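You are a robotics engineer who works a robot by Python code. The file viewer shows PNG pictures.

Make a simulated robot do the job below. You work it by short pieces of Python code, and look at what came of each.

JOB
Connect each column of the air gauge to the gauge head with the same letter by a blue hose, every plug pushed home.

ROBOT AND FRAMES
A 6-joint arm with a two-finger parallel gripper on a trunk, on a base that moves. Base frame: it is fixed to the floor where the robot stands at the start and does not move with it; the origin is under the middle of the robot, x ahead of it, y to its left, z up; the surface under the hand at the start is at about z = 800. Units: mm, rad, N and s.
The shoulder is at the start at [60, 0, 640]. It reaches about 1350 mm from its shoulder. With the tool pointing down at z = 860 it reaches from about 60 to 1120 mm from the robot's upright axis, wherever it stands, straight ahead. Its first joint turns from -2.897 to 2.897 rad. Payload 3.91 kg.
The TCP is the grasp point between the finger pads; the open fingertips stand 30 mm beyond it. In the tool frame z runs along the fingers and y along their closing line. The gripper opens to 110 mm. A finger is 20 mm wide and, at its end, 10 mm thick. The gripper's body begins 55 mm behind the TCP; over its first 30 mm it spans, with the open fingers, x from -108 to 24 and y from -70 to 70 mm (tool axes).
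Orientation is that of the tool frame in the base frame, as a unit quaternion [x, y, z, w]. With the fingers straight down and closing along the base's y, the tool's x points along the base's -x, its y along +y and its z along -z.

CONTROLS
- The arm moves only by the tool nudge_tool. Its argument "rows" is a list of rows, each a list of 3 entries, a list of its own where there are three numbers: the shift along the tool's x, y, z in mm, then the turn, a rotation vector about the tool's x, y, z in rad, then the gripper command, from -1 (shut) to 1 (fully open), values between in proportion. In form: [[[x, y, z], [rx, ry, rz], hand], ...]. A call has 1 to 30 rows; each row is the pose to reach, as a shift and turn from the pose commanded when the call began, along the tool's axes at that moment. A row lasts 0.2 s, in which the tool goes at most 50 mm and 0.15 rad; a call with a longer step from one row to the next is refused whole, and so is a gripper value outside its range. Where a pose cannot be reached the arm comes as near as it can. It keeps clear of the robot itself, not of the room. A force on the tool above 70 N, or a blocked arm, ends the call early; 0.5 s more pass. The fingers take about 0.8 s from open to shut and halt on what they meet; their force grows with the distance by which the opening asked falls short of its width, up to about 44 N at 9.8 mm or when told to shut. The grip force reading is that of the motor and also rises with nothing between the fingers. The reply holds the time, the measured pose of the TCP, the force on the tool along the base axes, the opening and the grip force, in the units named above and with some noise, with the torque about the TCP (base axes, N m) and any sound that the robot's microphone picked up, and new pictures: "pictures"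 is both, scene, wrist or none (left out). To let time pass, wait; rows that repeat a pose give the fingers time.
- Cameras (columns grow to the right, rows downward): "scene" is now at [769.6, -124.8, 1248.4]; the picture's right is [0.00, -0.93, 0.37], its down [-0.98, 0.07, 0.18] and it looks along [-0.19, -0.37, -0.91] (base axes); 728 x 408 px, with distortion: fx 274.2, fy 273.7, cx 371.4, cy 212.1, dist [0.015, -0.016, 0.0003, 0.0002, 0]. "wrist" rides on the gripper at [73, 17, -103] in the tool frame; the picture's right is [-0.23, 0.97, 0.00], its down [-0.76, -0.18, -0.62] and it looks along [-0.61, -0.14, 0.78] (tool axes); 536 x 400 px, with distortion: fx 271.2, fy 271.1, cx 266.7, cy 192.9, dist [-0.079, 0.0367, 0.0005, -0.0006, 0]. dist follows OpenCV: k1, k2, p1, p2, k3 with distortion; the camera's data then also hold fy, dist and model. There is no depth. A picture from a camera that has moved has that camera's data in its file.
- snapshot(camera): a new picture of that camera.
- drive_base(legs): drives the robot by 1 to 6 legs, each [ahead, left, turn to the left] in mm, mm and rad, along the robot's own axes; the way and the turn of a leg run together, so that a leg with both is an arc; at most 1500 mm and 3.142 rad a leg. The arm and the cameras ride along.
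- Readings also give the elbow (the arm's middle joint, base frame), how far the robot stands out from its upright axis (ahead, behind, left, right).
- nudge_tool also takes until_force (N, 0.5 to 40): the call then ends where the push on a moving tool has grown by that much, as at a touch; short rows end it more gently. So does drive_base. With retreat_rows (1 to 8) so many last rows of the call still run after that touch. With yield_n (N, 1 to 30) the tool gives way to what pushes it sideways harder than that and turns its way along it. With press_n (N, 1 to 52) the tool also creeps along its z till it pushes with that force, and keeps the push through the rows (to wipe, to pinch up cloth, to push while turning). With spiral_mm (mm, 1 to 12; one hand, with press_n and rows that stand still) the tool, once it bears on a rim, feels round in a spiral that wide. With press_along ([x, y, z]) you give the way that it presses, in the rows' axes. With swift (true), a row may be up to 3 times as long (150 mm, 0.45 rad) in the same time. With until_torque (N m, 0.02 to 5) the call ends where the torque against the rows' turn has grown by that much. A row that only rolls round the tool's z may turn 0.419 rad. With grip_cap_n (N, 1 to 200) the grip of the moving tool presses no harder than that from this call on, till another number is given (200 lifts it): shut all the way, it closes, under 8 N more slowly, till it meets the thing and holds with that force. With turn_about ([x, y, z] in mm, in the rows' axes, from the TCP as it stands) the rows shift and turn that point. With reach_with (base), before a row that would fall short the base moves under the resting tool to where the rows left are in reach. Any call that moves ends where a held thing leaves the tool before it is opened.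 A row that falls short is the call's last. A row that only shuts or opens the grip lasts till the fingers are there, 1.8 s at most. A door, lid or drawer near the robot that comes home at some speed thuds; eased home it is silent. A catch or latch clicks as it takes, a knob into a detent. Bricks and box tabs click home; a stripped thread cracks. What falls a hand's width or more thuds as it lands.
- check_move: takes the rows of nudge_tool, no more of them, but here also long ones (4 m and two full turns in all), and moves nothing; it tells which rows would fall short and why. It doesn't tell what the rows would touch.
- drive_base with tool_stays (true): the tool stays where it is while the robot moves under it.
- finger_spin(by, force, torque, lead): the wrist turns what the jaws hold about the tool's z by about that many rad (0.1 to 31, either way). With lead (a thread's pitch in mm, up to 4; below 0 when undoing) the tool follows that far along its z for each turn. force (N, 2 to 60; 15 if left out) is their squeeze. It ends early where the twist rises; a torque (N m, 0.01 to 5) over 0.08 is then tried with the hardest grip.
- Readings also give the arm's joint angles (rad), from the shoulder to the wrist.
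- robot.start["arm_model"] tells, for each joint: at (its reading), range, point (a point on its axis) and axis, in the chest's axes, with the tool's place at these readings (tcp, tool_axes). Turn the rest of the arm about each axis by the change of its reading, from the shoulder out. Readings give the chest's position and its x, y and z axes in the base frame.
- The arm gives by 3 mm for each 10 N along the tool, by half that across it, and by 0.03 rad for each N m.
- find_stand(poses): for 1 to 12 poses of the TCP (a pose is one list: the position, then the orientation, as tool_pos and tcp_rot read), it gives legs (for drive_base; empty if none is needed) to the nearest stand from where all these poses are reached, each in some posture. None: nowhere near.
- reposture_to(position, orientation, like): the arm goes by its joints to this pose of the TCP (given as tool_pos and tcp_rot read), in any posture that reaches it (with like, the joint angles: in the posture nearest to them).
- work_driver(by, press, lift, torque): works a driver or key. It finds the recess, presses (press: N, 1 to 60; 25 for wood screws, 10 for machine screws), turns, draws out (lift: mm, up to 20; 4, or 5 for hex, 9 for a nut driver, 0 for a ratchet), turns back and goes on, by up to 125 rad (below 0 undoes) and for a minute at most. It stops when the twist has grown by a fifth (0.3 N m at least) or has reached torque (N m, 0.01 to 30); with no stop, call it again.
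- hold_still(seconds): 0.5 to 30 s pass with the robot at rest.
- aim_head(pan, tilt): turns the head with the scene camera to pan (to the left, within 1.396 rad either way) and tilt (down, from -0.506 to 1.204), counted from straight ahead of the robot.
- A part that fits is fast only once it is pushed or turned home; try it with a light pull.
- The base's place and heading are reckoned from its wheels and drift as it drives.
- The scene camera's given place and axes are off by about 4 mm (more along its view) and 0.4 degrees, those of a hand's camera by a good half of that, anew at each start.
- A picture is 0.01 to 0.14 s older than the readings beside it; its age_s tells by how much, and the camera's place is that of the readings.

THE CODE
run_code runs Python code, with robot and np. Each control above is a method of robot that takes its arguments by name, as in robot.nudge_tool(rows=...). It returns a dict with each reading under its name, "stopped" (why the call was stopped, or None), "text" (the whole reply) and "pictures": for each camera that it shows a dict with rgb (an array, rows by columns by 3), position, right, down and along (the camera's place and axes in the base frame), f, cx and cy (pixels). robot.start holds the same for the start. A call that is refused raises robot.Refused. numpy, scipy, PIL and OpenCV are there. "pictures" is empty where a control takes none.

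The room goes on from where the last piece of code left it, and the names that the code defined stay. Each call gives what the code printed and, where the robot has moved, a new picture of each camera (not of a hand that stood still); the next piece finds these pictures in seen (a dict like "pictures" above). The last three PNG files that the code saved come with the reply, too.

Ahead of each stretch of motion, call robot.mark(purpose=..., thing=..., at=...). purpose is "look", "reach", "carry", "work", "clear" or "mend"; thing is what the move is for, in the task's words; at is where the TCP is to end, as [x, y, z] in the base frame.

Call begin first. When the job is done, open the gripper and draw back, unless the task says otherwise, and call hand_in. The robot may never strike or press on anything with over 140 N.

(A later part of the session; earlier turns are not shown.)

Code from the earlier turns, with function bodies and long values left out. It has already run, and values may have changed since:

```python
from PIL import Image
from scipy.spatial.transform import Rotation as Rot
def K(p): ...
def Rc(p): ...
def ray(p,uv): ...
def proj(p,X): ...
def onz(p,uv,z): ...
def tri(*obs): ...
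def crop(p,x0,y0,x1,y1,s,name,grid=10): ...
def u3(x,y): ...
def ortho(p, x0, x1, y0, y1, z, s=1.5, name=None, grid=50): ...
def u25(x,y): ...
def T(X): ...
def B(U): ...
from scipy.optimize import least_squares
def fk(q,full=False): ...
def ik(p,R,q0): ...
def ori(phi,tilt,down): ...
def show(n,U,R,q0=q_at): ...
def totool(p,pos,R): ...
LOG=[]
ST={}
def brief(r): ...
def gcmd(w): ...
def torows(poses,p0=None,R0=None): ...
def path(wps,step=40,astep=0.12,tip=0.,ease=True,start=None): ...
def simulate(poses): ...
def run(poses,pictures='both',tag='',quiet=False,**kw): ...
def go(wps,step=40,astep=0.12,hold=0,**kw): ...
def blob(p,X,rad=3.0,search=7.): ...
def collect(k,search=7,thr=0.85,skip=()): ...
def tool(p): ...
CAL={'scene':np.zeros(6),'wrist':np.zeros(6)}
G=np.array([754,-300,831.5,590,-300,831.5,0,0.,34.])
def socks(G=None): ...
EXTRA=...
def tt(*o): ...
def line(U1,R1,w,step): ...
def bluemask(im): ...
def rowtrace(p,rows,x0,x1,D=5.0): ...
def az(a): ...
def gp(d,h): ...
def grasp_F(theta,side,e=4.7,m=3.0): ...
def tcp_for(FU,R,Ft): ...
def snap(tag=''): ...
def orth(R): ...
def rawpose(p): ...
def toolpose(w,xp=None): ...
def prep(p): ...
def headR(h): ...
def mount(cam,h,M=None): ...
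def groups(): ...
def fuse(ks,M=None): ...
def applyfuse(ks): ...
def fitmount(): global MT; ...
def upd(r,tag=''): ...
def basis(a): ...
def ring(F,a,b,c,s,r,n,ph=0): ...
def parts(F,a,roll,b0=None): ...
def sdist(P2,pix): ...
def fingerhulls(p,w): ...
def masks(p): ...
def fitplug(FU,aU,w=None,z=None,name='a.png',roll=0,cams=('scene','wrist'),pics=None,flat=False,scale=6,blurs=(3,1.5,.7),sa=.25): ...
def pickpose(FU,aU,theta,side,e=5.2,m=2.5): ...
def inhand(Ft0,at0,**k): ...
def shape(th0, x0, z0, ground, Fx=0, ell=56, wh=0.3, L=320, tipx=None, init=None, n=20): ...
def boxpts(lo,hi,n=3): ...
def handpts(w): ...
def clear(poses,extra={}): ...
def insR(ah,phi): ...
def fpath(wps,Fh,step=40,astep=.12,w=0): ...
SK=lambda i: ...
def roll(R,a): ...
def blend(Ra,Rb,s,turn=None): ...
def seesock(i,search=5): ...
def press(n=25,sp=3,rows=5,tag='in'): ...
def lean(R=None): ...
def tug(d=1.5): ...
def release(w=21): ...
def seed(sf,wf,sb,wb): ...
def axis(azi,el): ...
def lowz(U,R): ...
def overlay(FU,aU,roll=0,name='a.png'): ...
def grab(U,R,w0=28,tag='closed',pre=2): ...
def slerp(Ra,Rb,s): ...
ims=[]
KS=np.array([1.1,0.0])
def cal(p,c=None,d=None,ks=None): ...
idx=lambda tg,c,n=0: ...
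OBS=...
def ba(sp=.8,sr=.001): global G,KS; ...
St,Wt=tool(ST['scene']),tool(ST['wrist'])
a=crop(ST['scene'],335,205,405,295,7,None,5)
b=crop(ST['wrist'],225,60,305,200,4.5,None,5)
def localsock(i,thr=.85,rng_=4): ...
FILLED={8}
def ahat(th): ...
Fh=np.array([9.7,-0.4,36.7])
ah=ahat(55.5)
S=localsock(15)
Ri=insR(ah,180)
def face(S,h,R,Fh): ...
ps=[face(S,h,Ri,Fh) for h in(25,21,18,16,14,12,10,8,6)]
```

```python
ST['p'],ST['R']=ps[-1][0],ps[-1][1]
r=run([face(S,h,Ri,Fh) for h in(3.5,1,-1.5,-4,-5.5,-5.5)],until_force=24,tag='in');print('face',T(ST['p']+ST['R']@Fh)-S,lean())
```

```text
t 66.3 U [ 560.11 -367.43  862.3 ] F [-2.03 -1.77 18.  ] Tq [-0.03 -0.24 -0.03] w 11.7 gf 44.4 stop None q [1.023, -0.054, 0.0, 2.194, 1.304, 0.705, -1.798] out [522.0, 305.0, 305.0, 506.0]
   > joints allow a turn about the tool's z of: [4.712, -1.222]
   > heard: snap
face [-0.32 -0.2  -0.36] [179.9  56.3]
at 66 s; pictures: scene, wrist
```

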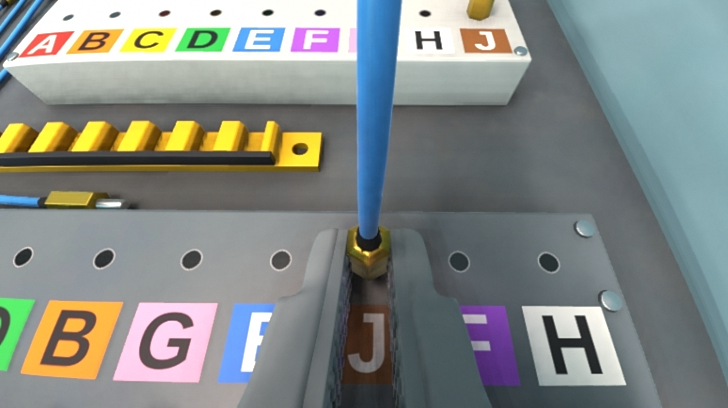

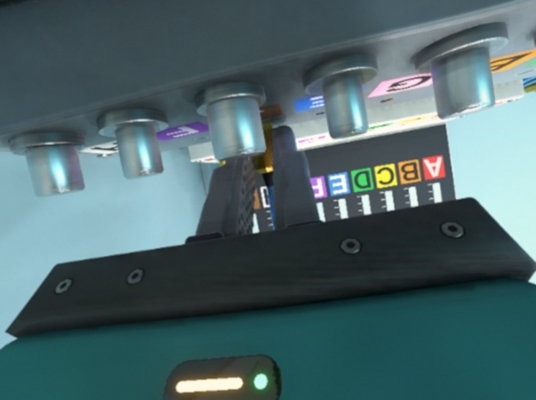

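```python
def cmd(pose): ST['p'],ST['R']=pose[0].copy(),pose[1].copy()
def tug(S,Ri,Fh,last,h=1.6):
    cmd(last);ps=[face(S,h,Ri,Fh)]*4
    r=upd(robot.nudge_tool(rows=torows(ps)));cmd(ps[-1]);print('pull',T(r['mean force']),[l for l in r['text'].split('\n') if 'heard' in l],r['stopped'])
    return T(r['mean force'])
robot.mark(purpose="work",thing="light pull on the plug in gauge head J",at=list(face(S,1.6,Ri,Fh)[0]))
tug(S,Ri,Fh,face(S,-5.5,Ri,Fh));FILLED.add(15)
S0c=cal(LOG[0]);W0c=cal(LOG[1])
FAR={};NEAR={}
for n,(a,b) in enumerate(zip([(528,212),(610,150),(706,177),(809,283),(878,227),(928,311),(992,260)],[(476,983),(549,915),(647,910),(733,970),(797,910),(845,966),(905,908)]),1):
    c=T(onz(S0c,u3(*a),807));d=T(onz(S0c,u3(*b),807));print(n,c,d,np.linalg.norm(c-d));NEAR[n]=d
    FAR[n]=fitplug(c+[12,0,-1],[1,0,0],pics=[S0c,W0c],z=806.5,flat=True,name=None,w=110,blurs=(1.5,.7),sa=.1)[0]
```

```text
pull [-2.05 -4.52  0.01] [] None
1 [868.65 118.21 807.  ] [511.98 118.2  807.  ] 356.6787063999695
plug F [879.45 118.49 806.5 ] az 0.2 el 0.0 roll 59 cost 13 | tool F [-132.11  485.62  295.88] theta -34.5 side 0.2
2 [902.59  90.14 807.  ] [546.21  90.27 807.  ] 356.3773193001383
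plug F [913.33  89.85 806.51] az -0.2 el 0.0 roll 3 cost 10 | tool F [-151.3   456.98  323.79] theta -34.5 side -0.2
3 [902.58  52.23 807.  ] [547.5   48.12 807.  ] 355.1060658174436
plug F [913.92  51.97 806.51] az 0.7 el 0.0 roll 1 cost 9 | tool F [-151.64  419.1   324.28] theta -34.5 side 0.7
4 [868.27   4.53 807.  ] [511.85   4.9  807.  ] 356.41409920665495
plug F [879.92   4.52 806.5 ] az -0.7 el 0.0 roll 6 cost 22 | tool F [-132.38  371.65  296.26] theta -34.5 side -0.7
5 [902.13 -23.73 807.  ] [545.1  -23.66 807.  ] 357.0265537112546
plug F [913.36 -23.53 806.5 ] az 0.0 el 0.0 roll 53 cost 34 | tool F [-151.32  343.6   323.82] theta -34.5 side 0.0
6 [869.24 -52.32 807.  ] [510.57 -52.59 807.  ] 358.6657352438325
plug F [880.85 -52.15 806.51] az -0.0 el 0.0 roll 47 cost 38 | tool F [-132.91  314.98  297.03] theta -34.5 side -0.0
7 [901.94 -81.02 807.  ] [544.36 -81.51 807.  ] 357.573945276494
plug F [913.27 -80.37 806.5 ] az 0.2 el 0.0 roll 49 cost 31 | tool F [-151.27  286.76  323.74] theta -34.5 side 0.2
at 67 s; pictures: scene, wrist
```

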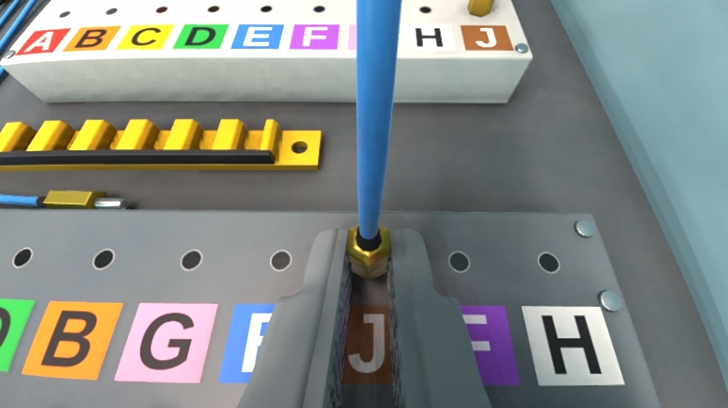

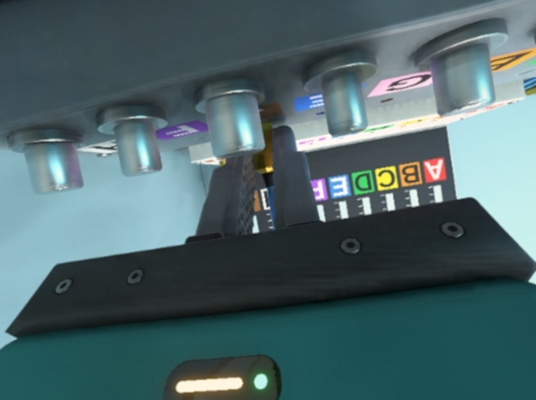

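```python
r=robot.hold_still(seconds=0.5);print(T(r['wrist_force']),T(r['tool_pos']),T(ST['p']))
```

```text
[-2.63 -2.99 -1.1 ] [ 560.22 -368.62  864.4 ] [ 560.78 -367.13  865.21]
at 68 s; pictures: scene, wrist
```

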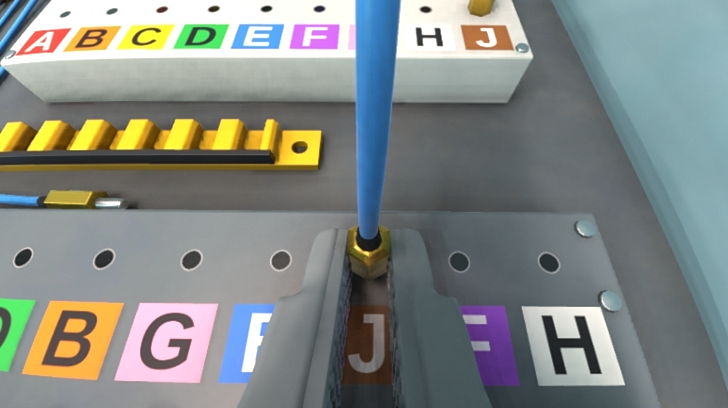

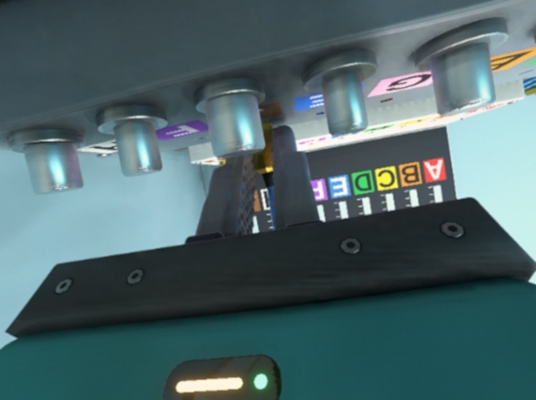

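```python
def tug(S,Ri,Fh,last,h=3.2):
    cmd(last);ps=[face(S,h,Ri,Fh)]*3
    r=upd(robot.nudge_tool(rows=torows(ps)));cmd(ps[-1]);f=T(r['wrist_force']);print('pull',f,[l for l in r['text'].split('\n') if 'heard' in l],r['stopped'])
    return f
f=tug(S,Ri,Fh,face(S,1.6,Ri,Fh))
def leave(wps,thing,nxt,w=20,nclear=5,tag='pre',**k):
    """open, draw back, and flow on to the next pre-grasp pose"""
    p,R=ST['p']-[0,0,2.],ST['R'].copy();ps=path(wps,start=(p,R,w),**k);m=simulate(ps);c=clear(ps[2:])
    assert m>.05 and min(v[0] for v in c.values())>5
    robot.mark(purpose="clear",thing=thing,at=list(ps[nclear-1][0]))
    r=run([(p,R,w)]*2+ps[:nclear],pictures=None,quiet=True);assert not r['stopped'];cmd(ps[nclear-1])
    robot.mark(purpose="reach",thing=nxt,at=list(ps[-1][0]))
    return run(ps[nclear:],tag=tag)
if f[2]<-2.5:
    U=T(ST['p']);R1=ST['R'].copy();back=-T(R1[:,2])
    Ug,Rg,Ft,at=pickpose(FAR[6],az(0),39,'cam');Upre=Ug+[-8,0,45]
    r=leave([(U+back*35+[0,0,6],R1,22),(U+back*45+[5,50,55],R1,26),([640,-130,930],Rg,26),(Upre+[-50,0,22],Rg,26),(Upre,Rg,26)],"plug in gauge head J","plug of a blue hose for column H",nclear=4)
    F,a=fitplug(FAR[6],az(0))
```

```text
pull [-2.44 -2.35 -6.4 ] [] None
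rows 17 min margin 0.35 max joint step 0.14 end q [ 0.27  0.13  0.    1.94  0.4   0.2  -0.45]
clear {'head': '51 tower@14', 'cam': '61 bench@14', 'rail': '35 tower@14', 'wrist': '109 tower@14', 'finger': '47 bench@14'}
t 74.0 U [838.61 -49.79 873.2 ] F [-0.31 -0.56 -0.1 ] Tq [ 0.04 -0.02  0.02] w 26.0 gf 0.1 stop None q [0.269, 0.119, 0.0, 1.944, 0.4, 0.201, -0.457] out [851.0, 305.0, 305.0, 305.0]
   > joints allow a turn about the tool's z of: [3.491, -2.618]
plug F [881.03 -51.75 805.93] az 0.5 el -0.8 roll 11 cost 71 | tool F [26.06 -1.34 74.73] theta -38.2 side 0.3
at 74 s; pictures: scene, wrist, a.png
```

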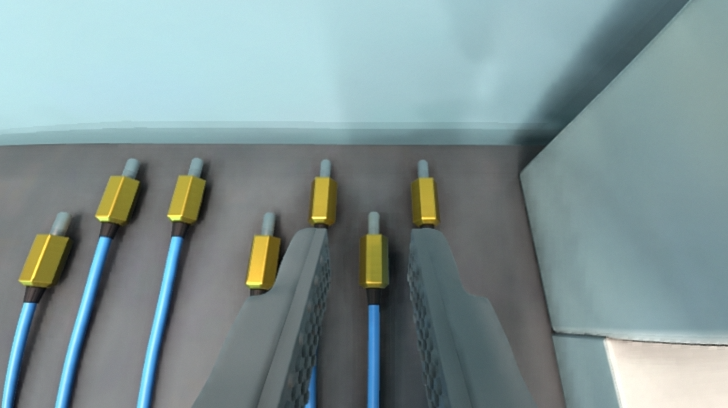

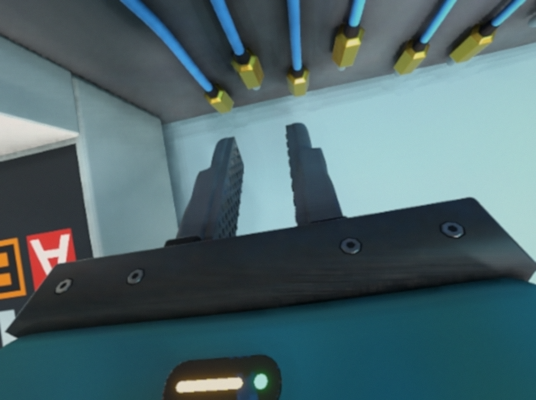

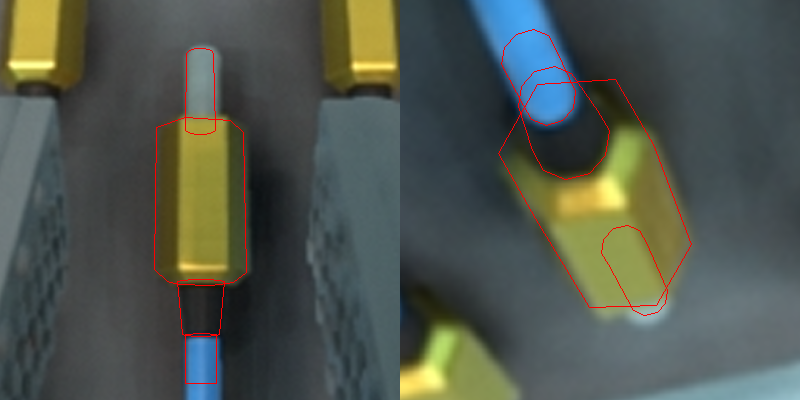

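```python
def pick(F,a,theta,side,thing,w=24,e=5.3,m=2.6,minz=None):
    Ug,Rg,Ft,at=pickpose(F,a,theta,side,e,m)
    if minz is not None: Ug[2]+=max(0,minz-lowz(Ug,Rg))
    ps=path([(Ug+[0,0,16],Rg,w),(Ug,Rg,w)],step=22);simulate(ps);clear(ps);print('low corner',lowz(Ug,Rg))
    robot.mark(purpose="reach",thing=thing,at=list(B(Ug)))
    r=run(ps+[ps[-1]]+[(ps[-1][0],Rg,0)]*4,tag='closed')
    Fh=(B(F)-ST['p'])@ST['R'];ah=B(a)@ST['R'];Fh[1]=-0.2;ah[1]=0;ah/=np.linalg.norm(ah);print('Fh',Fh,'planned',Ft)
    return Fh,ah
Fh,ah=pick([881,-51.8,806.3],az(0.3),39,'cam',"plug of a blue hose for column H")
Fh2,ah2=inhand(Fh,ah,name='b.png')
R0_=ST['R'];Fn=T(ST['p']+R0_@Fh);Rh=ori(172,16,'cam')
wps=[(Fn+[-6,0,40],R0_),([850,-48,912],slerp(R0_,Rh,.12)),([790,-50,1005],slerp(R0_,Rh,.35)),([705,-55,1090],slerp(R0_,Rh,.65)),([640,-75,1158],slerp(R0_,Rh,.9)),([645,-135,1178],Rh),([664,-194,1162],Rh)]
ps=fpath(wps,Fh,step=32);simulate(ps);clear(ps[1:]);
```

```text
rows 4 min margin 0.60 max joint step 0.11 end q [ 0.27  0.18  0.    1.97  0.65  0.14 -0.71]
clear {'head': '51 tower@2', 'cam': '16 bench@3', 'rail': '30 deck@3', 'wrist': '84 deck@3', 'finger': '1 bench@3'}
low corner 801.0
t 76.4 U [847.86 -51.64 827.2 ] F [-0.65 -0.92 -0.2 ] Tq [0.04 0.02 0.01] w 13.6 gf 43.8 stop None q [0.272, 0.168, 0.0, 1.974, 0.661, 0.14, -0.717] out [859.0, 305.0, 305.0, 305.0]
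   > mean force: [0.11, 0.05, -0.24]
   > joints allow a turn about the tool's z of: [3.84, -2.269]
Fh [-4.2  -0.2  38.81] planned [-3.68  0.   38.47]
plug F [880.7  -51.08 805.96] az 0.7 el -0.2 roll 47 cost 128 | tool F [-3.75  0.33 38.8 ] theta -38.8 side 0.6
rows 20 min margin 0.47 max joint step 0.18 end q [ 0.52 -0.    0.    1.36  0.06  1.51 -0.2 ]
clear {'head': '50 tower@0', 'cam': '47 bench@0', 'rail': '33 tower@0', 'wrist': '106 tower@0', 'finger': '33 bench@0'}
at 76 s; pictures: scene, wrist, b.png
```

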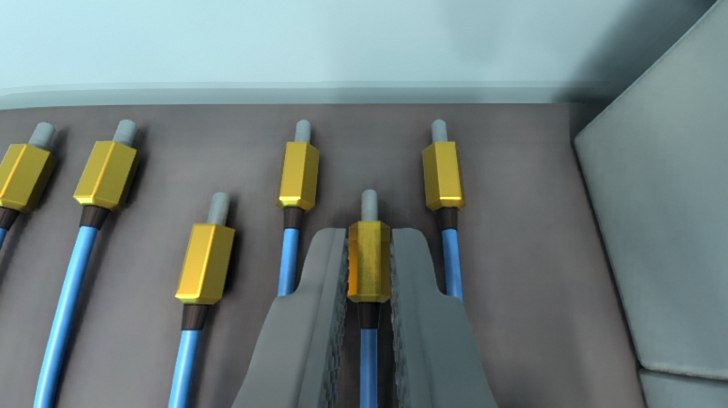

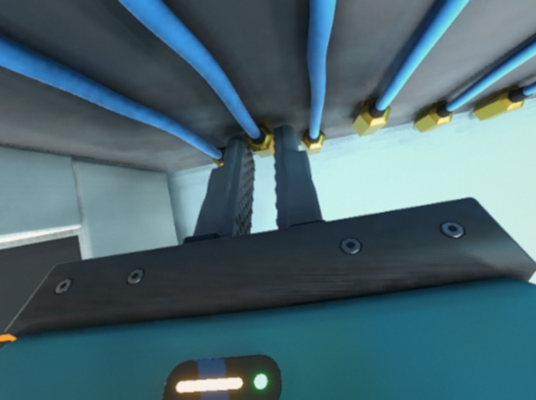

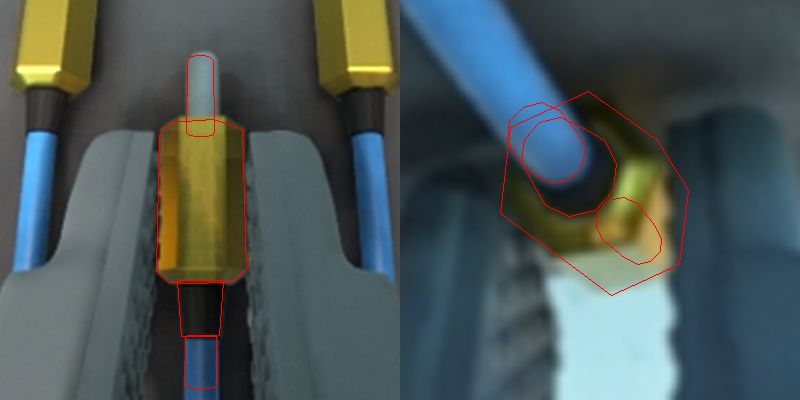

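```python
Fh=(Fh+Fh2)/2;Fh[1]=0
wps=[(Fn+[-6,0,40],R0_),([850,-48,912],slerp(R0_,Rh,.12)),([790,-50,1005],slerp(R0_,Rh,.35)),([712,-55,1090],slerp(R0_,Rh,.65)),([655,-75,1162],slerp(R0_,Rh,.9)),([655,-135,1182],Rh),([664,-194,1170],Rh)]
ps=fpath(wps,Fh,step=30)
robot.mark(purpose="carry",thing="blue hose for column H",at=list(face(SK(7),24,insR(ah,95),Fh)[0]))
r=run(ps,tag='hang')
crop(ST['scene'],200,0,560,330,3,'a.png',20);
```

```text
t 81.1 U [ 648.99 -191.63 1205.  ] F [ 0.63 -0.09 -0.5 ] Tq [ 0.   -0.02 -0.01] w 13.6 gf 43.7 stop None q [0.52, -0.009, 0.0, 1.346, 0.058, 1.52, -0.208] out [692.0, 305.0, 305.0, 355.0]
   > joints allow a turn about the tool's z of: [3.142, -2.793]
at 82 s; pictures: scene, wrist, a.png
```

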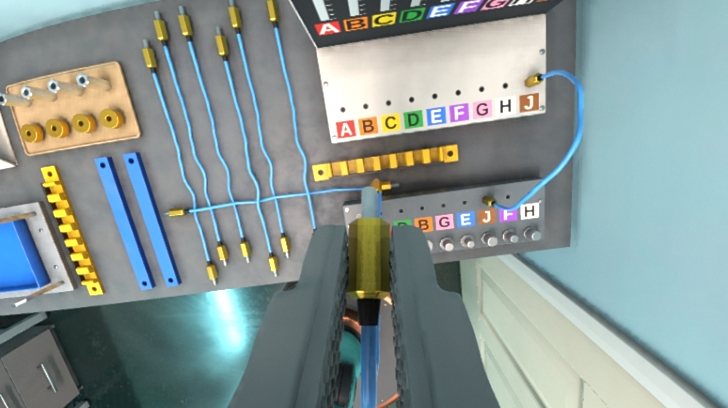

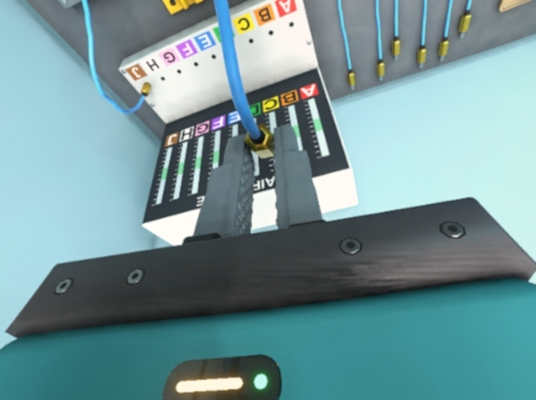

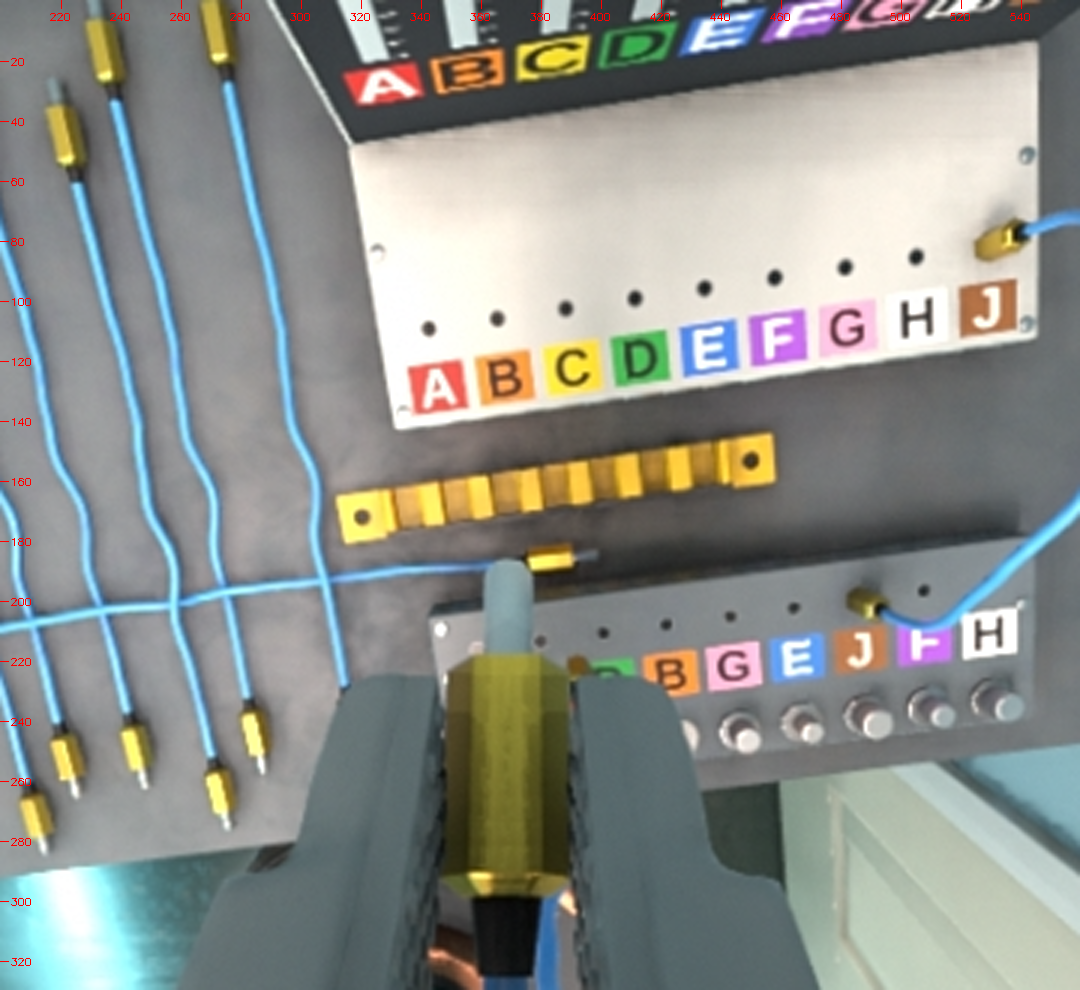

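```python
Sg=cal(ST['scene']);Wg=cal(ST['wrist'])
print([T(onz(Sg,[393,222.5],z)) for z in(850,870,890)])
def curve3d(sp,wp,Sg=None,Wg=None):
    Sg=Sg or cal(ST['scene']);Wg=Wg or cal(ST['wrist'])
    wp=np.array(wp,float);t=np.linspace(0,len(wp)-1,80);W=np.c_[np.interp(t,range(len(wp)),wp[:,0]),np.interp(t,range(len(wp)),wp[:,1])]
    for s in sp:
        c=[tt((Sg,s),(Wg,w)) for w in W];i=np.argmin([e for _,e in c]);print(s,c[i])
curve3d([(556,73),(574,80),(582,100),(578,135),(560,166),(535,190)],[(144,96),(131,110),(112,103),(97,85),(91,60),(90,30),(85,3)])
ims=[crop(ST['scene'],350,195,420,345,4,None,10)]
for i in range(4):
    p=robot.snapshot(camera='scene')['pictures']['scene'];ims.append(crop(p,350,195,420,345,4,None,10))
Image.fromarray(np.hstack(ims)).save('a.png')
```

```text
[array([ 571.36, -216.36,  850.  ]), array([ 577.12, -215.55,  870.  ]), array([ 582.89, -214.74,  890.  ])]
(556, 73) (array([ 748.77, -441.16,  887.06]), np.float64(0.2))
(574, 80) (array([ 733.95, -443.37,  916.15]), np.float64(0.1))
(582, 100) (array([ 709.2 , -437.77,  937.74]), np.float64(0.0))
(578, 135) (array([ 672.73, -421.19,  955.5 ]), np.float64(0.6))
(560, 166) (array([ 659.07, -331.14, 1064.94]), np.float64(0.1))
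(535, 190) (array([ 619.78, -371.95,  962.32]), np.float64(0.0))
at 88 s; pictures: a.png
```

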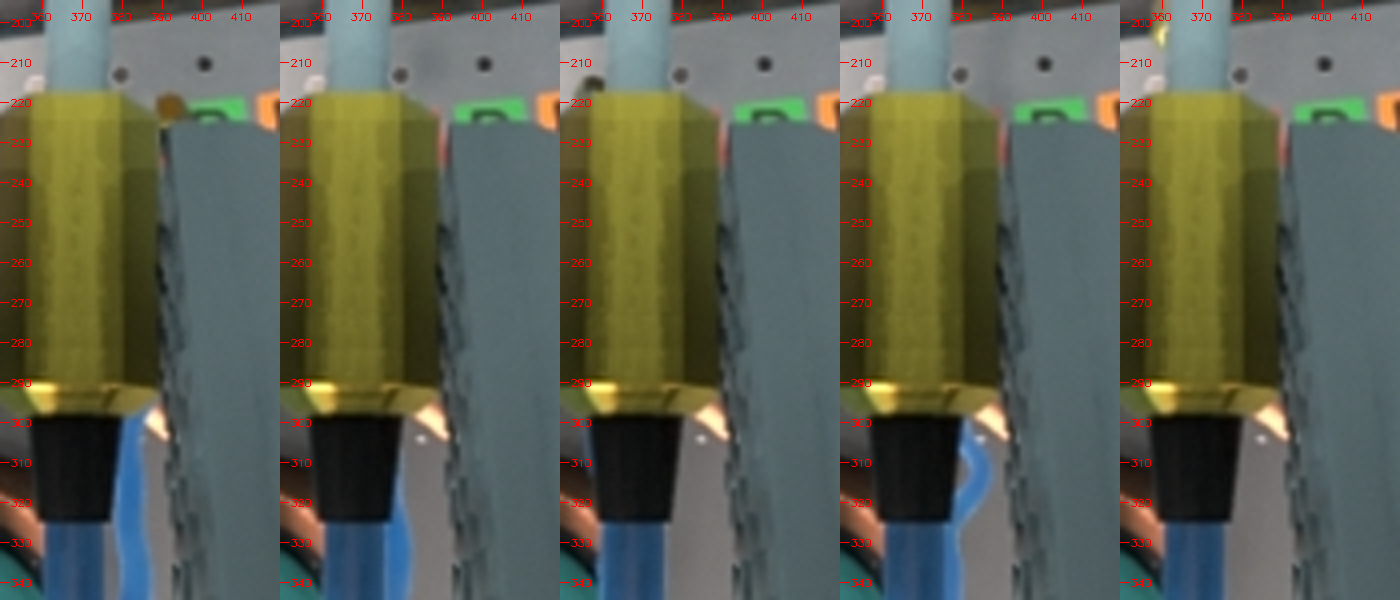

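```python
r=robot.hold_still(seconds=12)
ims=[]
for i in range(8):
    p=robot.snapshot(camera='scene')['pictures']['scene'];ims.append(crop(p,345,185,405,380,3,None,20))
Image.fromarray(np.hstack(ims)).save('a.png');print(r['t'],robot.hold_still(seconds=.5)['t'])
```

```text
104.0 106.0
at 106 s; pictures: scene, wrist, a.png
```

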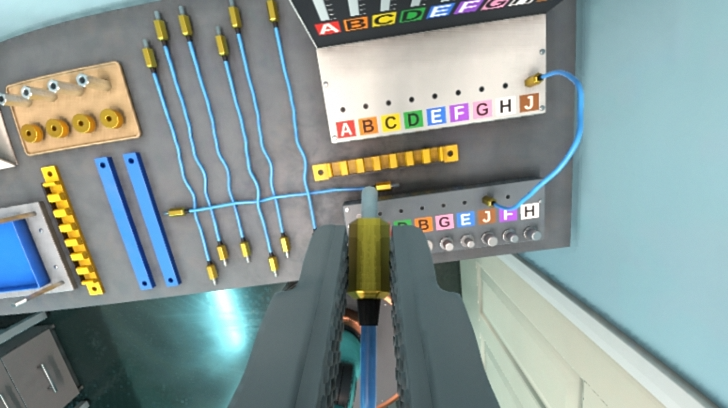

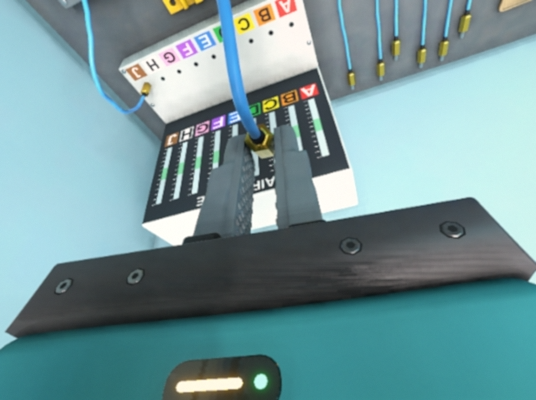

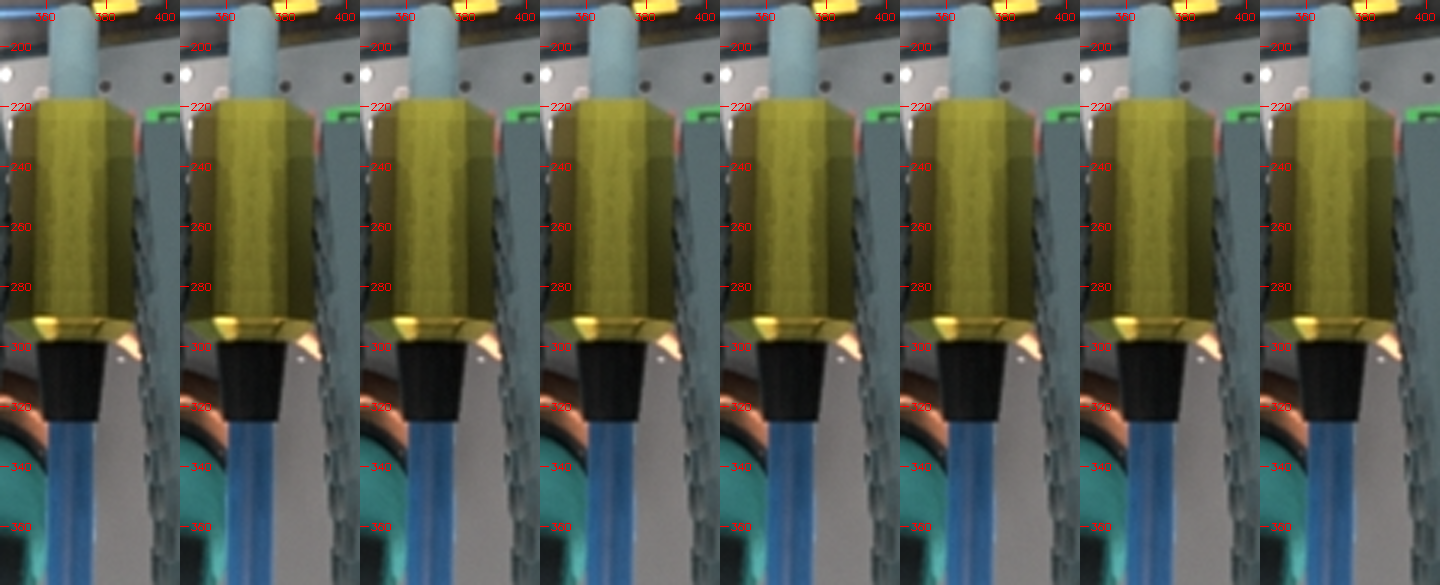

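```python
Ri=insR(ah,95);S=SK(7);Rh=ST['R']
def bl(s): return blend(Rh,Ri,s)
wps=[([653,-192,1138],Rh),([672,-245,1085],bl(.18)),([705,-315,1005],bl(.48)),([733,-372,925],bl(.8)),(S+[0,0,26],Ri)]
ps=fpath(wps,Fh,step=32);simulate(ps);clear(ps)
robot.mark(purpose="carry",thing="plug of the blue hose for column H",at=list(ps[-1][0]))
r=run(ps,tag='preins')
Fh2,ah2=inhand(Fh,ah)
S=localsock(7)
```

```text
rows 20 min margin 0.50 max joint step 0.12 end q [ 0.54  0.26  0.    1.67 -0.73  1.01 -1.69]
clear {'head': '35 tower@12', 'cam': '79 tower@19', 'rail': '30 tower@19', 'wrist': '28 tower@19', 'finger': '29 deck@19'}
t 110.6 U [ 748.66 -377.99  892.7 ] F [-0.35  0.85  0.1 ] Tq [-0.02  0.02 -0.02] w 13.6 gf 43.9 stop None q [0.536, 0.253, 0.0, 1.67, -0.73, 1.016, -1.689] out [749.0, 305.0, 305.0, 527.0]
   > joints allow a turn about the tool's z of: [4.712, -1.222]
plug F [ 751.9  -399.64  861.62] az 40.0 el -89.4 roll 57 cost 212 | tool F [-3.73 -0.44 38.56] theta -39.4 side -0.7
socket 7 offset [ 1.42 -1.26  1.07] ['s6', 's7'] cost 1.2
at 111 s; pictures: scene, wrist, a.png
```

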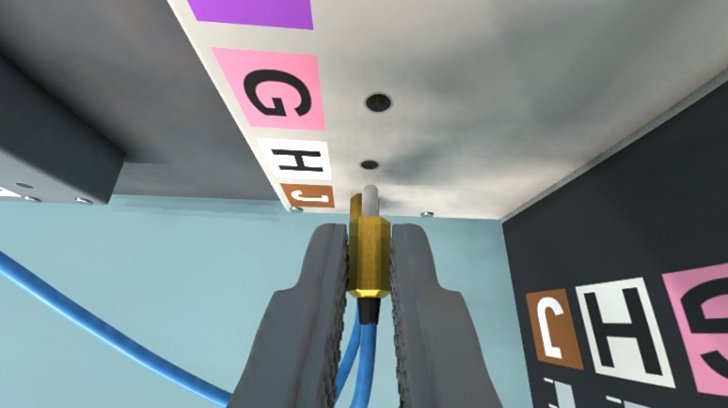

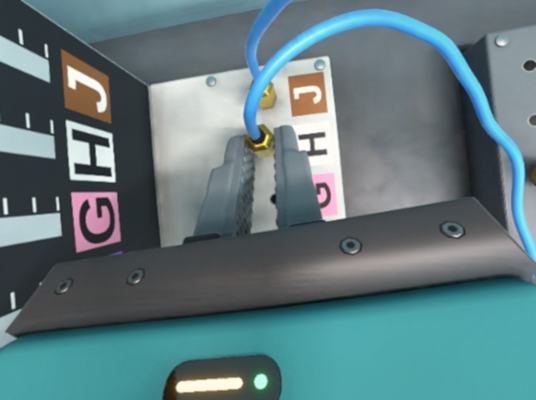

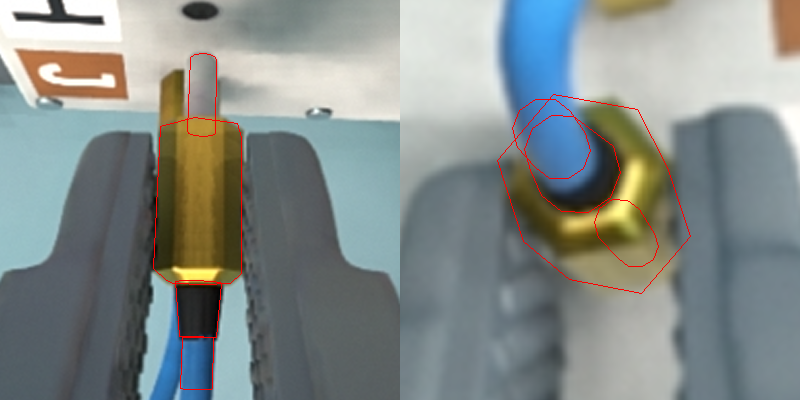

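```python
def insert(S,Ri,Fh,thing,h0=None):
    h0=(T(ST['p']+ST['R']@Fh)-S)[2]
    robot.mark(purpose="work",thing=thing,at=list(face(S,0,Ri,Fh)[0]))
    hs=[h for h in(30,25.5,21.5,18.5,16,14,12,10,8,6) if h<h0-1.5];ps=[face(S,h,Ri,Fh) for h in hs]
    r=run(ps,until_force=8,pictures=None,quiet=True);d=T(np.array(r['tool_pos'])+ST['R']@Fh)-S;print('entered: face',d,'F',T(r['wrist_force']),r['stopped'])
    if r['stopped'] or d[2]>10.5: return False
    cmd(ps[-1]);ps=[face(S,h,Ri,Fh) for h in(3.5,1,-1.5,-4,-5.8,-5.8)]
    r=run(ps,until_force=26,tag='in',quiet=True);snap_='snap' in r['text'];print('pushed: face',T(ST['p']+ST['R']@Fh)-S,'F',T(r['wrist_force']),'snap',snap_,r['stopped'])
    if r['stopped'] or not snap_: ST['last']=ps[-1];return False
    robot.mark(purpose="work",thing="light pull on the "+thing,at=list(face(S,2,Ri,Fh)[0]))
    h=-5.8+(T(r['wrist_force'])[2]+5.0)/2.9
    f=tug(S,Ri,Fh,ps[-1],h);return f[2]<-2
Fh=np.array([-3.85,-0.35,38.65]);ah=ahat(-39.2);Ri=insR(ah,95)
ok=insert(S,Ri,Fh,"plug into column H");print(ok)
```

```text
entered: face [-1.46  0.8   6.73] F [ 1.32 -0.58  1.9 ] None
pushed: face [ 0.06 -0.02  0.06] F [ 0.42  0.48 13.6 ] snap True None
pull [-0.31  2.99 -1.3 ] [] None
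False
at 115 s; pictures: scene, wrist
```

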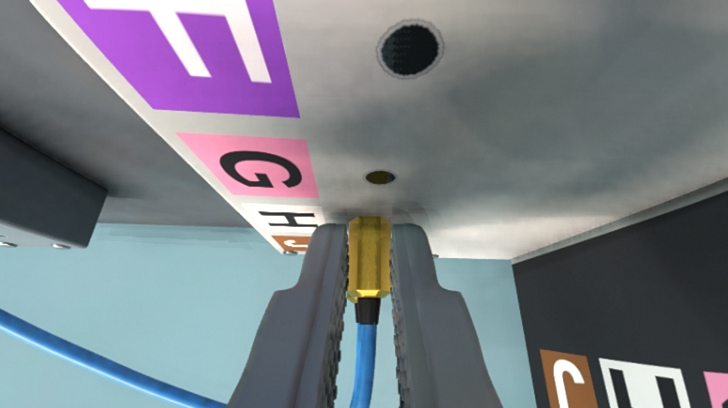

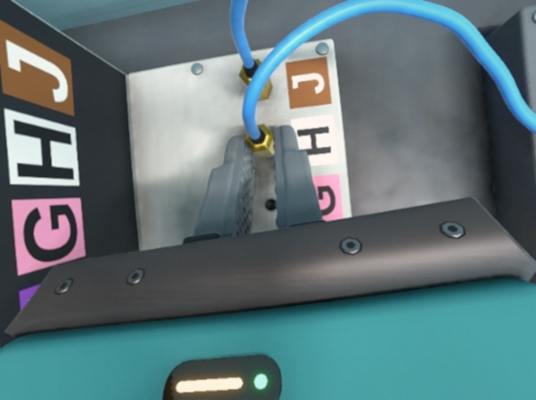

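```python
def insert(S,Ri,Fh,thing):
    h0=(T(ST['p']+ST['R']@Fh)-S)[2]
    robot.mark(purpose="work",thing=thing,at=list(face(S,0,Ri,Fh)[0]))
    hs=[h for h in(30,25.5,21.5,18.5,16,14,12,10,8,6) if h<h0-1.5];ps=[face(S,h,Ri,Fh) for h in hs]
    r=run(ps,until_force=8,pictures=None,quiet=True);d=T(np.array(r['tool_pos'])+ST['R']@Fh)-S;print('entered: face',d,'F',T(r['wrist_force']),r['stopped'])
    if r['stopped'] or d[2]>10.5: return False
    cmd(ps[-1]);ps=[face(S,h,Ri,Fh) for h in(3.5,1,-1.5,-4,-6.2,-6.2)]
    r=run(ps,until_force=26,tag='in',quiet=True);snap_='snap' in r['text'];d=T(ST['p']+ST['R']@Fh)-S;print('pushed: face',d,'F',T(r['wrist_force']),'snap',snap_,r['stopped'])
    if r['stopped'] or not snap_: ST['last']=ps[-1];return False
    robot.mark(purpose="work",thing="light pull on the "+thing,at=list(face(S,2,Ri,Fh)[0]))
    f=tug(S,Ri,Fh,ps[-1],2.7);return f[2]<-2
f=tug(S,Ri,Fh,(ST['p'],ST['R']),2.6);FILLED.add(7)
def tosecond(Fg,azi,thing,nxt,up=85,th=57):
    U=T(ST['p']);R1=ST['R'].copy();back=-T(R1[:,2])
    Ug,Rg,Ft,at=pickpose(Fg,axis(azi,-8),th,'head');Upre=Ug+[0,0,up]
    mid=(U+back*70+Upre)/2+[-15,10,0];mid[2]=max(Upre[2]+45,1000)
    return leave([(U+back*45+[0,0,8],R1,24),(U+back*70+[-28,15,65],blend(R1,Rg,.15,1),28),(mid,blend(R1,Rg,.55,1),30),(Upre+[8,-8,20],blend(R1,Rg,.9,1),30),(Upre,Rg,30)],thing,nxt,tag='pre2',astep=.135)
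if f[2]<-2.5: r=tosecond(np.array([572,-200,842.]),118,"plug in column H","free plug of hose H")
```

```text
pull [ 0.22  1.05 -7.4 ] [] None
rows 25 min margin 0.31 max joint step 0.12 end q [0.67 0.09 0.   1.72 0.24 1.7  0.57]
clear {'head': '18 tower@7', 'cam': '87 tower@0', 'rail': '35 tower@0', 'wrist': '37 tower@0', 'finger': '57 tower@0'}
t 121.9 U [ 580.69 -221.59  956.1 ] F [ 0.15 -0.28  0.  ] Tq [-0.01 -0.01  0.02] w 29.6 gf 0.1 stop None q [0.672, 0.082, 0.0, 1.724, 0.234, 1.7, 0.56] out [621.0, 305.0, 305.0, 469.0]
   > joints allow a turn about the tool's z of: [2.443, -3.491]
at 122 s; pictures: scene, wrist
```

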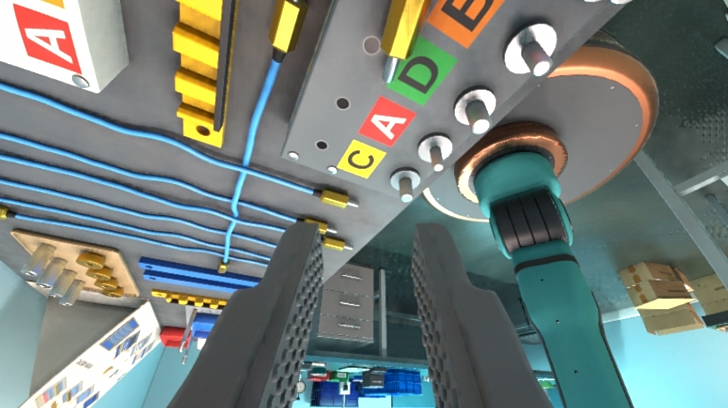

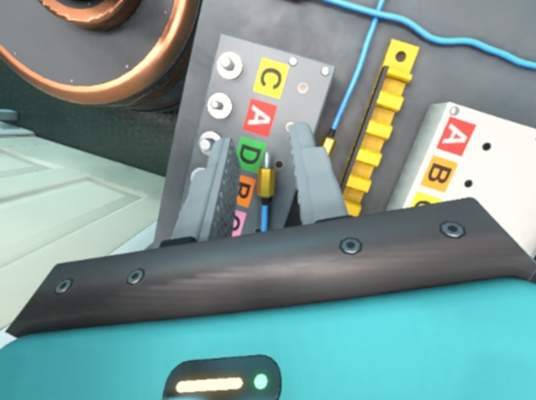

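```python
Sg=cal(ST['scene']);Wg=cal(ST['wrist'])
tp_,e=tt((Sg,[389,78]),(Wg,[267,153.5]));print(tp_,e,T(onz(Wg,np.array([[267,153],[267,168.5],[265,205],[263.5,230]]),842)))
Bo=T(onz(Wg,[265,205],842));a=tp_-Bo;a/=np.linalg.norm(a)
F,a=fitplug(tp_-a*14.5,a,sa=.1)
```

```text
[ 572.09 -224.11  842.54] 0.7 [[ 572.23 -223.63  842.  ]
 [ 576.09 -236.67  842.  ]
 [ 583.84 -269.33  842.  ]
 [ 589.37 -293.13  842.  ]]
plug F [ 576.   -236.05  842.  ] az 105.2 el -0.6 roll 44 cost 100 | tool F [-57.94 -10.99  99.  ] theta 64.5 side 13.1
at 122 s; pictures: a.png
```

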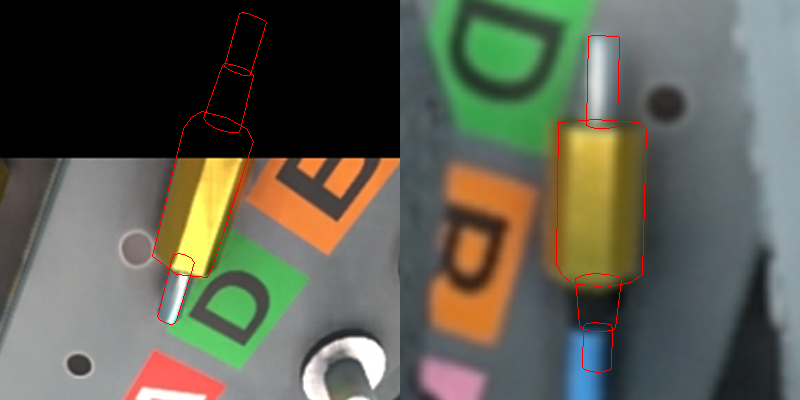

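```python
def plugbox(i): s=SK(i);return (s+[-8,-8,0],s+[8,8,40])
_clear=clear
def clear(poses,extra={}): return _clear(poses,dict({'plug%d'%i:plugbox(i) for i in FILLED},**extra))
C=np.array([576,-236.4,842])-az(104)*18.5;Fv=C+az(123)*18.5
Ug,Rg,Ft,at=pickpose(Fv,az(123),57,'head',e=5.6,m=2.6)
ps=path([(Ug+[-3,4,30],Rg,34),(Ug,Rg,34)],step=25);simulate(ps);clear(ps);print(lowz(Ug,Rg))
robot.mark(purpose="reach",thing="free plug of hose H",at=list(B(Ug)))
r=run(ps,tag='at2')
```

```text
rows 7 min margin 0.27 max joint step 0.04 end q [0.73 0.21 0.   1.76 0.23 1.7  0.4 ]
clear {'head': '15 plug15@5', 'cam': '143 posts@6', 'rail': '37 plug15@6', 'wrist': '105 plug15@6', 'finger': '1 block@6'}
836.4
t 123.8 U [ 585.78 -262.22  865.3 ] F [-0.51  0.62  0.7 ] Tq [-0.    0.02  0.01] w 34.6 gf 0.1 stop None q [0.731, 0.206, 0.0, 1.765, 0.241, 1.698, 0.407] out [640.0, 305.0, 305.0, 534.0]
   > joints allow a turn about the tool's z of: [2.443, -3.316]
at 124 s; pictures: scene, wrist
```

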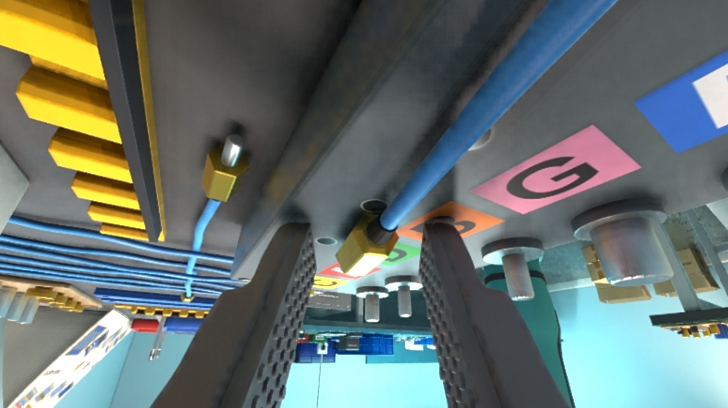

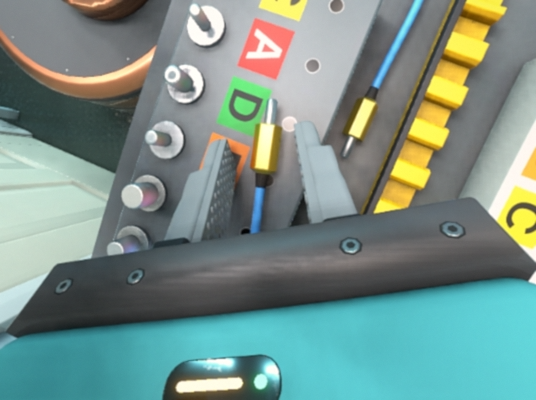

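```python
p,R=ST['p'].copy(),ST['R'].copy()
r=run([(p,R,w) for w in(28,22,17,13,0,0,0,0)],tag='closed')
a=crop(ST['scene'],335,200,405,295,6,None,5);b=crop(ST['wrist'],225,85,305,199,5,None,5)
Image.fromarray(np.hstack([a,b])).save('a.png')
```

```text
t 125.9 U [ 585.98 -262.19  865.  ] F [-0.79 -0.14  1.6 ] Tq [-0.05  0.04 -0.03] w 13.5 gf 44.4 stop None q [0.73, 0.208, 0.0, 1.765, 0.237, 1.7, 0.407] out [641.0, 305.0, 305.0, 534.0]
   > mean force: [0.04, 0.12, 1.06]
   > joints allow a turn about the tool's z of: [2.443, -3.316]
at 126 s; pictures: scene, wrist, a.png
```

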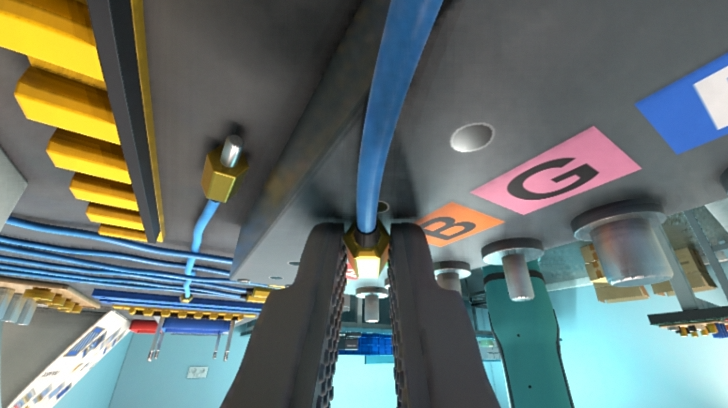

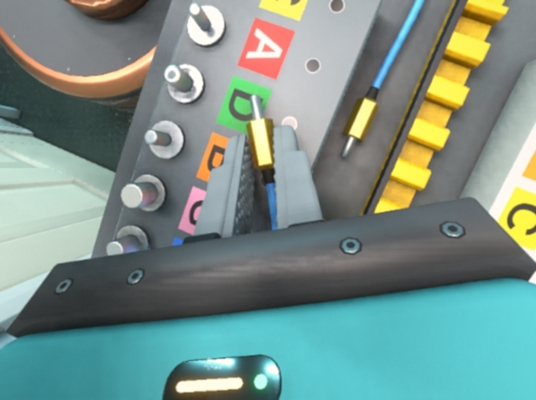

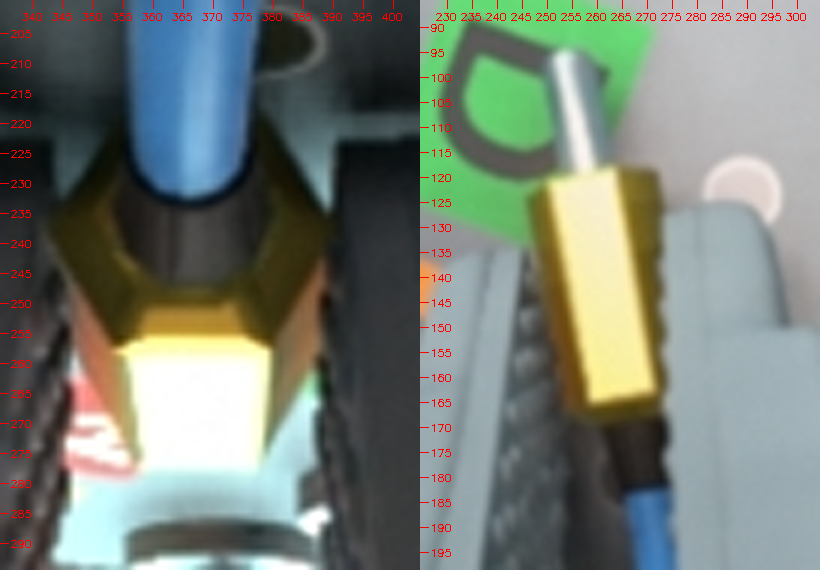

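```python
def inhandB(sb,wb,sf,wf,rad):
    """boot end and middle of the upper front edge (rad from the axis) in both pictures"""
    St,Wt=tool(ST['scene']),tool(ST['wrist']);Bo,e1=tri((St,sb),(Wt,wb));V,e2=tri((St,sf),(Wt,wf))
    d=V-Bo;th=np.degrees(np.arctan2(d[0],d[2])-np.arcsin(rad/np.hypot(d[0],d[2])));a=ahat(th);F=V-rad*np.array([a[2],0,-a[0]])
    print('in hand',F,'theta %.1f'%th,'len %.1f'%np.linalg.norm(F-Bo),'boot y %.1f'%Bo[1],np.abs(e1).max(),np.abs(e2).max());return F,a
Fh,ah=inhandB([366.7,223],[269.5,182.5],[368.3,277.5],[257.3,119],6.5)
Ri=insR(ah,180);R0_=ST['R'];Fn=T(ST['p']+R0_@Fh);S=SK(17)
wps=[(Fn+[-2,2,35],slerp(R0_,Ri,.06)),([566,-285,925],slerp(R0_,Ri,.42)),([562,-367,950],slerp(R0_,Ri,.78)),(S+[-8,2,75],Ri),(S+[0,0,30],Ri)]
ps=fpath(wps,Fh,astep=.11,step=35);simulate(ps);clear(ps[1:])
robot.mark(purpose="carry",thing="free plug of hose H to gauge head H",at=list(ps[-1][0]))
r=run(ps,tag='preins2')
S=localsock(17)
a=crop(ST['scene'],335,200,405,295,6,None,5);b=crop(ST['wrist'],225,60,305,202,4,None,5);h=min(len(a),len(b))
Image.fromarray(np.hstack([a[:h],b[:h]])).save('a.png')
```

```text
in hand [12.05  0.43 37.08] theta 57.2 len 33.8 boot y 0.0 0.6 0.8
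rows 20 min margin 0.31 max joint step 0.23 end q [ 1.1   0.01  0.    2.07  1.24  0.79 -1.75]
clear {'head': '30 plug15@0', 'cam': '69 block@18', 'rail': '52 posts@18', 'wrist': '42 wallR@17', 'finger': '35 block@0'}
t 130.5 U [ 560.88 -437.11  895.3 ] F [0.14 1.55 0.3 ] Tq [-0.03 -0.01 -0.02] w 13.5 gf 44.2 stop None q [1.107, 0.007, 0.0, 2.066, 1.239, 0.798, -1.747] out [512.0, 305.0, 305.0, 574.0]
   > joints allow a turn about the tool's z of: [4.712, -1.222]
socket 17 offset [ 0.11 -1.2   0.06] ['s13', 's14', 'w14', 'w16'] cost 0.6
at 130 s; pictures: scene, wrist, a.png
```

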